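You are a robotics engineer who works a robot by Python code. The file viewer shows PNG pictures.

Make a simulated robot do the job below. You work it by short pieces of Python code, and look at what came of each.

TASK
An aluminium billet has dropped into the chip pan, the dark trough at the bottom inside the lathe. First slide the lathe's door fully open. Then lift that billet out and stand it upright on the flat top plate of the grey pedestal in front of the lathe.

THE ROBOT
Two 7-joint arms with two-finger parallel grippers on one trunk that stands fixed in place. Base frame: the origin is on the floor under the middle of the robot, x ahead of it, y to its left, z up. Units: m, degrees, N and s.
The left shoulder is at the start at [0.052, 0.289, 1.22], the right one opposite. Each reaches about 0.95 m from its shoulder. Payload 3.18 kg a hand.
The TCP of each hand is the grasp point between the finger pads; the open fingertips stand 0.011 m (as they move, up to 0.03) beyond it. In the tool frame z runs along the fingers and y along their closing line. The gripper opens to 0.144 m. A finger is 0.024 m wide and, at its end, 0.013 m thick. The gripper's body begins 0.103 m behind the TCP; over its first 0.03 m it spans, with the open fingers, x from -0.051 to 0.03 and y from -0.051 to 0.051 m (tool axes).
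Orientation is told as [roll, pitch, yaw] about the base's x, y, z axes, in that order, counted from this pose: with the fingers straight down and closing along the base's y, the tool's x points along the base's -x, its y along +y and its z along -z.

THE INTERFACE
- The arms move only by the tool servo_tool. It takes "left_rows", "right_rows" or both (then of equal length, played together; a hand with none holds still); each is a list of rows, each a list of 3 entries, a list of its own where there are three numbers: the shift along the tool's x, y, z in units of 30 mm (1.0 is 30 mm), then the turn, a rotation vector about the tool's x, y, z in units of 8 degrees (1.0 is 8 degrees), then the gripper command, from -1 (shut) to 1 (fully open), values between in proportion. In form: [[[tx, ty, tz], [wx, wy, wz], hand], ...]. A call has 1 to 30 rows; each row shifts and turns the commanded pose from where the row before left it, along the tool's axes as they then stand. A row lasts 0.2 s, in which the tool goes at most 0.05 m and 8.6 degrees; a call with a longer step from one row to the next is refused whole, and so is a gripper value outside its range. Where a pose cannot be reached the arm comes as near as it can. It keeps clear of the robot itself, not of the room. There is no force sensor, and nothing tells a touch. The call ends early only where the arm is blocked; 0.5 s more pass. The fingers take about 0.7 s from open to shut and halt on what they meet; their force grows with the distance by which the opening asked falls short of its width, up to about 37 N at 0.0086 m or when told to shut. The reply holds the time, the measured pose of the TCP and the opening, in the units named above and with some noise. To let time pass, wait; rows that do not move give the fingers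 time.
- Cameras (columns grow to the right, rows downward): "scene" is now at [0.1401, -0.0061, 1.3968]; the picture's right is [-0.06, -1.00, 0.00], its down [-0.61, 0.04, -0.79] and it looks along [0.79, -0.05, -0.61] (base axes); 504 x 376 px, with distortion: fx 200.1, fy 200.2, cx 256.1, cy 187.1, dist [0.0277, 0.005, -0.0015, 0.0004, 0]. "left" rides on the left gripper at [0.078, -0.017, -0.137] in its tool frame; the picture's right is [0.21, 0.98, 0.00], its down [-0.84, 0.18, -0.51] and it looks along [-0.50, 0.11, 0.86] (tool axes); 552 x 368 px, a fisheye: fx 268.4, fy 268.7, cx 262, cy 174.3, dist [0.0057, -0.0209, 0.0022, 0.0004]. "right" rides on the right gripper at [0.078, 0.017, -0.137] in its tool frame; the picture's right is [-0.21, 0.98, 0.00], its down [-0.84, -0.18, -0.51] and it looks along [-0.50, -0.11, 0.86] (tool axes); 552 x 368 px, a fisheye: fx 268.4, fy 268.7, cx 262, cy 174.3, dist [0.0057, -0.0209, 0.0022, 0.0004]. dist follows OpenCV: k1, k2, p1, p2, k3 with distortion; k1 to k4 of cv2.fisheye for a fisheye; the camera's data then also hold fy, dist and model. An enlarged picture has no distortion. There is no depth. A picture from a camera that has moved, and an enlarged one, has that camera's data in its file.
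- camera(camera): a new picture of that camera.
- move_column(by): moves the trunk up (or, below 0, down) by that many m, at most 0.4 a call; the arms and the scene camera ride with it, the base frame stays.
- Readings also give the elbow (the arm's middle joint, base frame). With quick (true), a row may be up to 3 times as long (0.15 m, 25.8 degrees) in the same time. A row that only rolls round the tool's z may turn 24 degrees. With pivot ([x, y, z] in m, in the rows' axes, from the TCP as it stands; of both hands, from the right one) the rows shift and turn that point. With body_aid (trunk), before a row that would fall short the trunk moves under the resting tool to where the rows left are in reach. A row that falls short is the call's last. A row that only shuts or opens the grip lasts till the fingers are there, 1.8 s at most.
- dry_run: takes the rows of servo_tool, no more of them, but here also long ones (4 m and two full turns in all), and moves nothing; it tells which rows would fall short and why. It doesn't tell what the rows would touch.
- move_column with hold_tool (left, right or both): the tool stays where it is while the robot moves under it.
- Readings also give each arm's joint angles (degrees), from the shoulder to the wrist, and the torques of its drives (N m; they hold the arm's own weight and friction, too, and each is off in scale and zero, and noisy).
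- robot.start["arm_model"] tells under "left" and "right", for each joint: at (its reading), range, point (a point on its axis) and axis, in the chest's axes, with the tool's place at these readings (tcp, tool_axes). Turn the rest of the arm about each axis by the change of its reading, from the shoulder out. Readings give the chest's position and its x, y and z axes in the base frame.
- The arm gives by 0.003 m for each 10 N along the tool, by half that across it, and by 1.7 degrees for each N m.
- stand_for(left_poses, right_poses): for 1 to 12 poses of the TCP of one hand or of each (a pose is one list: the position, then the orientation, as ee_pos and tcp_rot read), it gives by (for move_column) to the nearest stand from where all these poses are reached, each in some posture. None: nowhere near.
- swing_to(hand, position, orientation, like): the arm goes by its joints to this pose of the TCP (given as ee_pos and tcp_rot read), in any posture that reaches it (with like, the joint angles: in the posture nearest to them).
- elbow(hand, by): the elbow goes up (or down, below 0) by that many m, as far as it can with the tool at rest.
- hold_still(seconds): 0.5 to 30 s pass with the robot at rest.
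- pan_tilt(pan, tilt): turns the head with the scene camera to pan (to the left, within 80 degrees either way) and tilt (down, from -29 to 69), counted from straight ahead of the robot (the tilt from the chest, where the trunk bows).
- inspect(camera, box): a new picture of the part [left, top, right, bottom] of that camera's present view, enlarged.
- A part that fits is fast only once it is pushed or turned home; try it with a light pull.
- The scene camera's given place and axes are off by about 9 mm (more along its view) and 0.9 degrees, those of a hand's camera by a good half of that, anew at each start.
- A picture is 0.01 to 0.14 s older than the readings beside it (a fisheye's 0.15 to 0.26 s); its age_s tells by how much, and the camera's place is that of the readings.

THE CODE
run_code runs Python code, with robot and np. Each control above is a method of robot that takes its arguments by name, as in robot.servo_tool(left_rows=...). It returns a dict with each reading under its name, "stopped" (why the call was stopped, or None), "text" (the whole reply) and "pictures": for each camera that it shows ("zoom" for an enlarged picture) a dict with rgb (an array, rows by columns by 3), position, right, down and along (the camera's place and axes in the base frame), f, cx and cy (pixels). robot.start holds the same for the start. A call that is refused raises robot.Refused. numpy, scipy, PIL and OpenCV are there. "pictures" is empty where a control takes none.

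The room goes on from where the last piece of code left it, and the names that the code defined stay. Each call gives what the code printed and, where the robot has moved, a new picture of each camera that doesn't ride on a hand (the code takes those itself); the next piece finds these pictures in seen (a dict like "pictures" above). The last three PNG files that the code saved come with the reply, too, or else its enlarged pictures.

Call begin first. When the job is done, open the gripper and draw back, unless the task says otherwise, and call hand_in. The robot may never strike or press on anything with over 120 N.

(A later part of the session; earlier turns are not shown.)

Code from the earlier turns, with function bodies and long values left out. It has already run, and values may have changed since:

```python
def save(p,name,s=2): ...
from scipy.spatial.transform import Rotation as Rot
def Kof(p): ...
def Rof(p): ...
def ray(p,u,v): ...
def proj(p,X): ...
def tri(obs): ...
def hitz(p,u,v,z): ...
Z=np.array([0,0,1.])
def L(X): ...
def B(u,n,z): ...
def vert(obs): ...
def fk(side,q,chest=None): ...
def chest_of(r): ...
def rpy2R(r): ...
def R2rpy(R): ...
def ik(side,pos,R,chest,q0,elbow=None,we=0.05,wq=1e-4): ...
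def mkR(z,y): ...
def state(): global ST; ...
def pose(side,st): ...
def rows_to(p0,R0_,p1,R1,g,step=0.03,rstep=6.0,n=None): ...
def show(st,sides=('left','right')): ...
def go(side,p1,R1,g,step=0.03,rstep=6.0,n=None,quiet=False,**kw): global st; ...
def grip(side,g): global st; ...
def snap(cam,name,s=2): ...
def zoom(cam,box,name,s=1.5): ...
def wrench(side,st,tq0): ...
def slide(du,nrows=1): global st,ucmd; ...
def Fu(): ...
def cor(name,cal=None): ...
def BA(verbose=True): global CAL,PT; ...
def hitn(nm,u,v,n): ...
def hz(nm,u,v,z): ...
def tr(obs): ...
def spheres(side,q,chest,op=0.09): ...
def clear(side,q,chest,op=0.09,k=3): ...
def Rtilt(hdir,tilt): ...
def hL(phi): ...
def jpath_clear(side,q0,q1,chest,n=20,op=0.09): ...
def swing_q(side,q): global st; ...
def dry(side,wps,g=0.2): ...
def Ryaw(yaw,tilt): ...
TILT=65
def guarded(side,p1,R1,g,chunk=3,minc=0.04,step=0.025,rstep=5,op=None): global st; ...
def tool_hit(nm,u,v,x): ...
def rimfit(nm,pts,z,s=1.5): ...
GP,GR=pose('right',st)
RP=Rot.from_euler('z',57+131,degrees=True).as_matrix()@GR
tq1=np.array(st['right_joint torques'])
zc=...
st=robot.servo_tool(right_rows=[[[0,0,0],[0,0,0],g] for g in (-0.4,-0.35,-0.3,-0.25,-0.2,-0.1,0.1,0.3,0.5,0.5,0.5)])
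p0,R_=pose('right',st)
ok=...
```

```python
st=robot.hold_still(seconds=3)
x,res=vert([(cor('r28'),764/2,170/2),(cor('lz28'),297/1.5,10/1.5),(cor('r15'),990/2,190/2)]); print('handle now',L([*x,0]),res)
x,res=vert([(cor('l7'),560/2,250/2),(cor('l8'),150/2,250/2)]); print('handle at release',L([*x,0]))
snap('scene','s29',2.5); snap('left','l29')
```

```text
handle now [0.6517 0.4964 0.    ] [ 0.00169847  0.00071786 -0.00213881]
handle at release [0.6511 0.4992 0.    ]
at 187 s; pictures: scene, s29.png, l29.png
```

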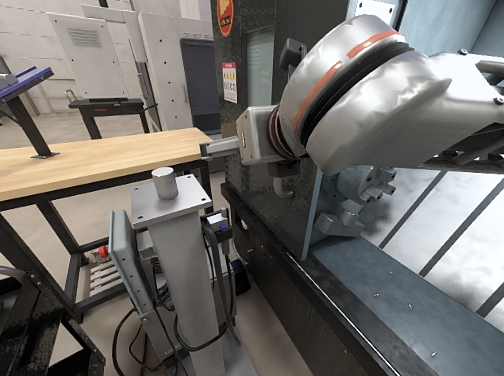

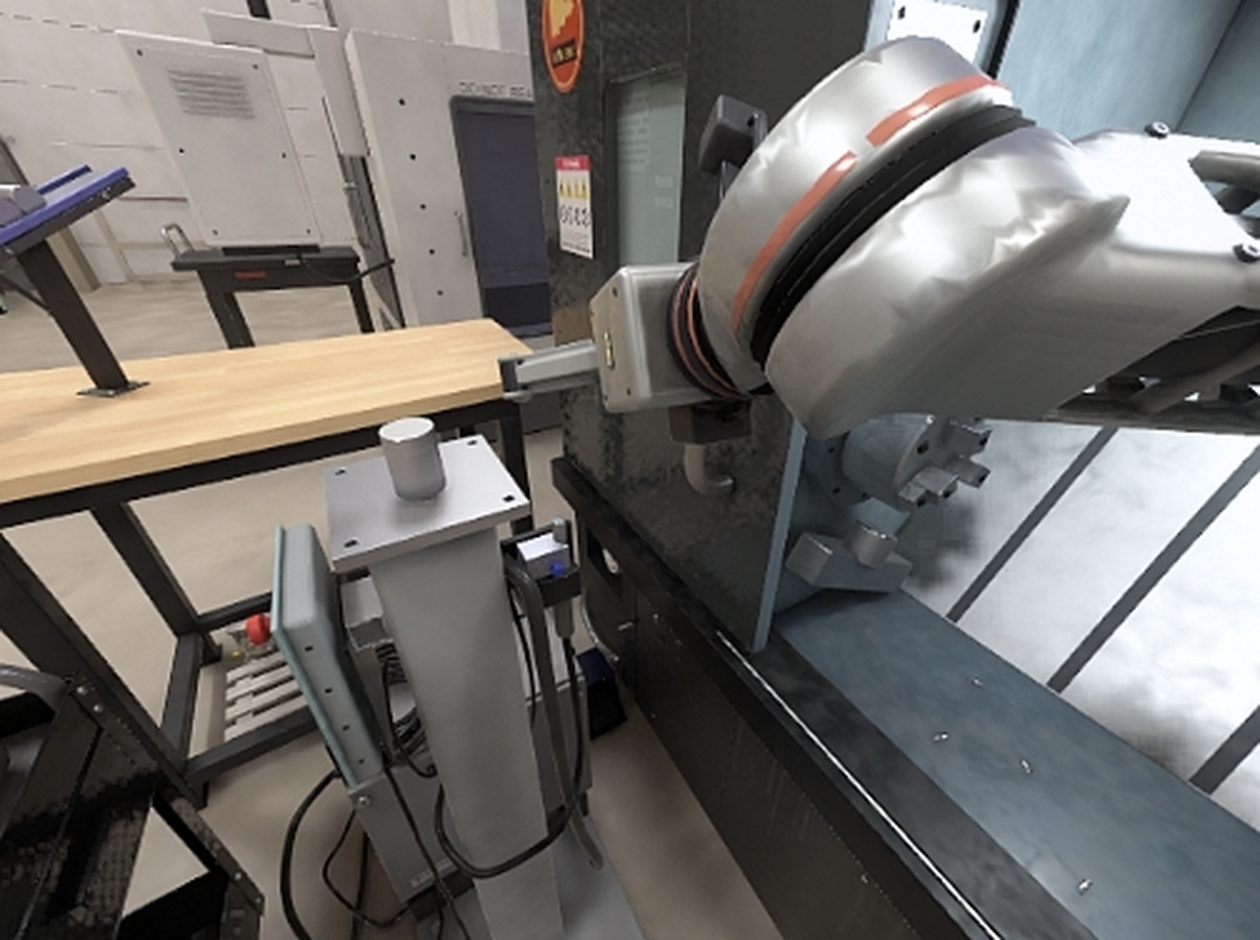

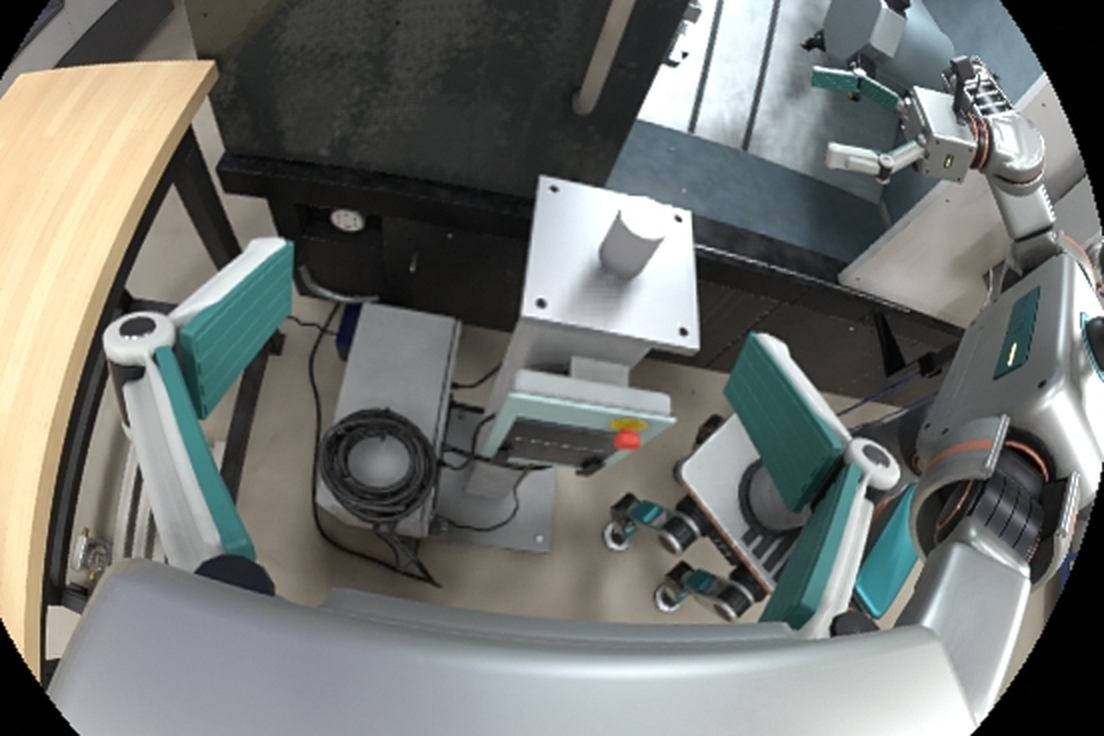

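Request:
hand_in()

```text
Handed in.
```

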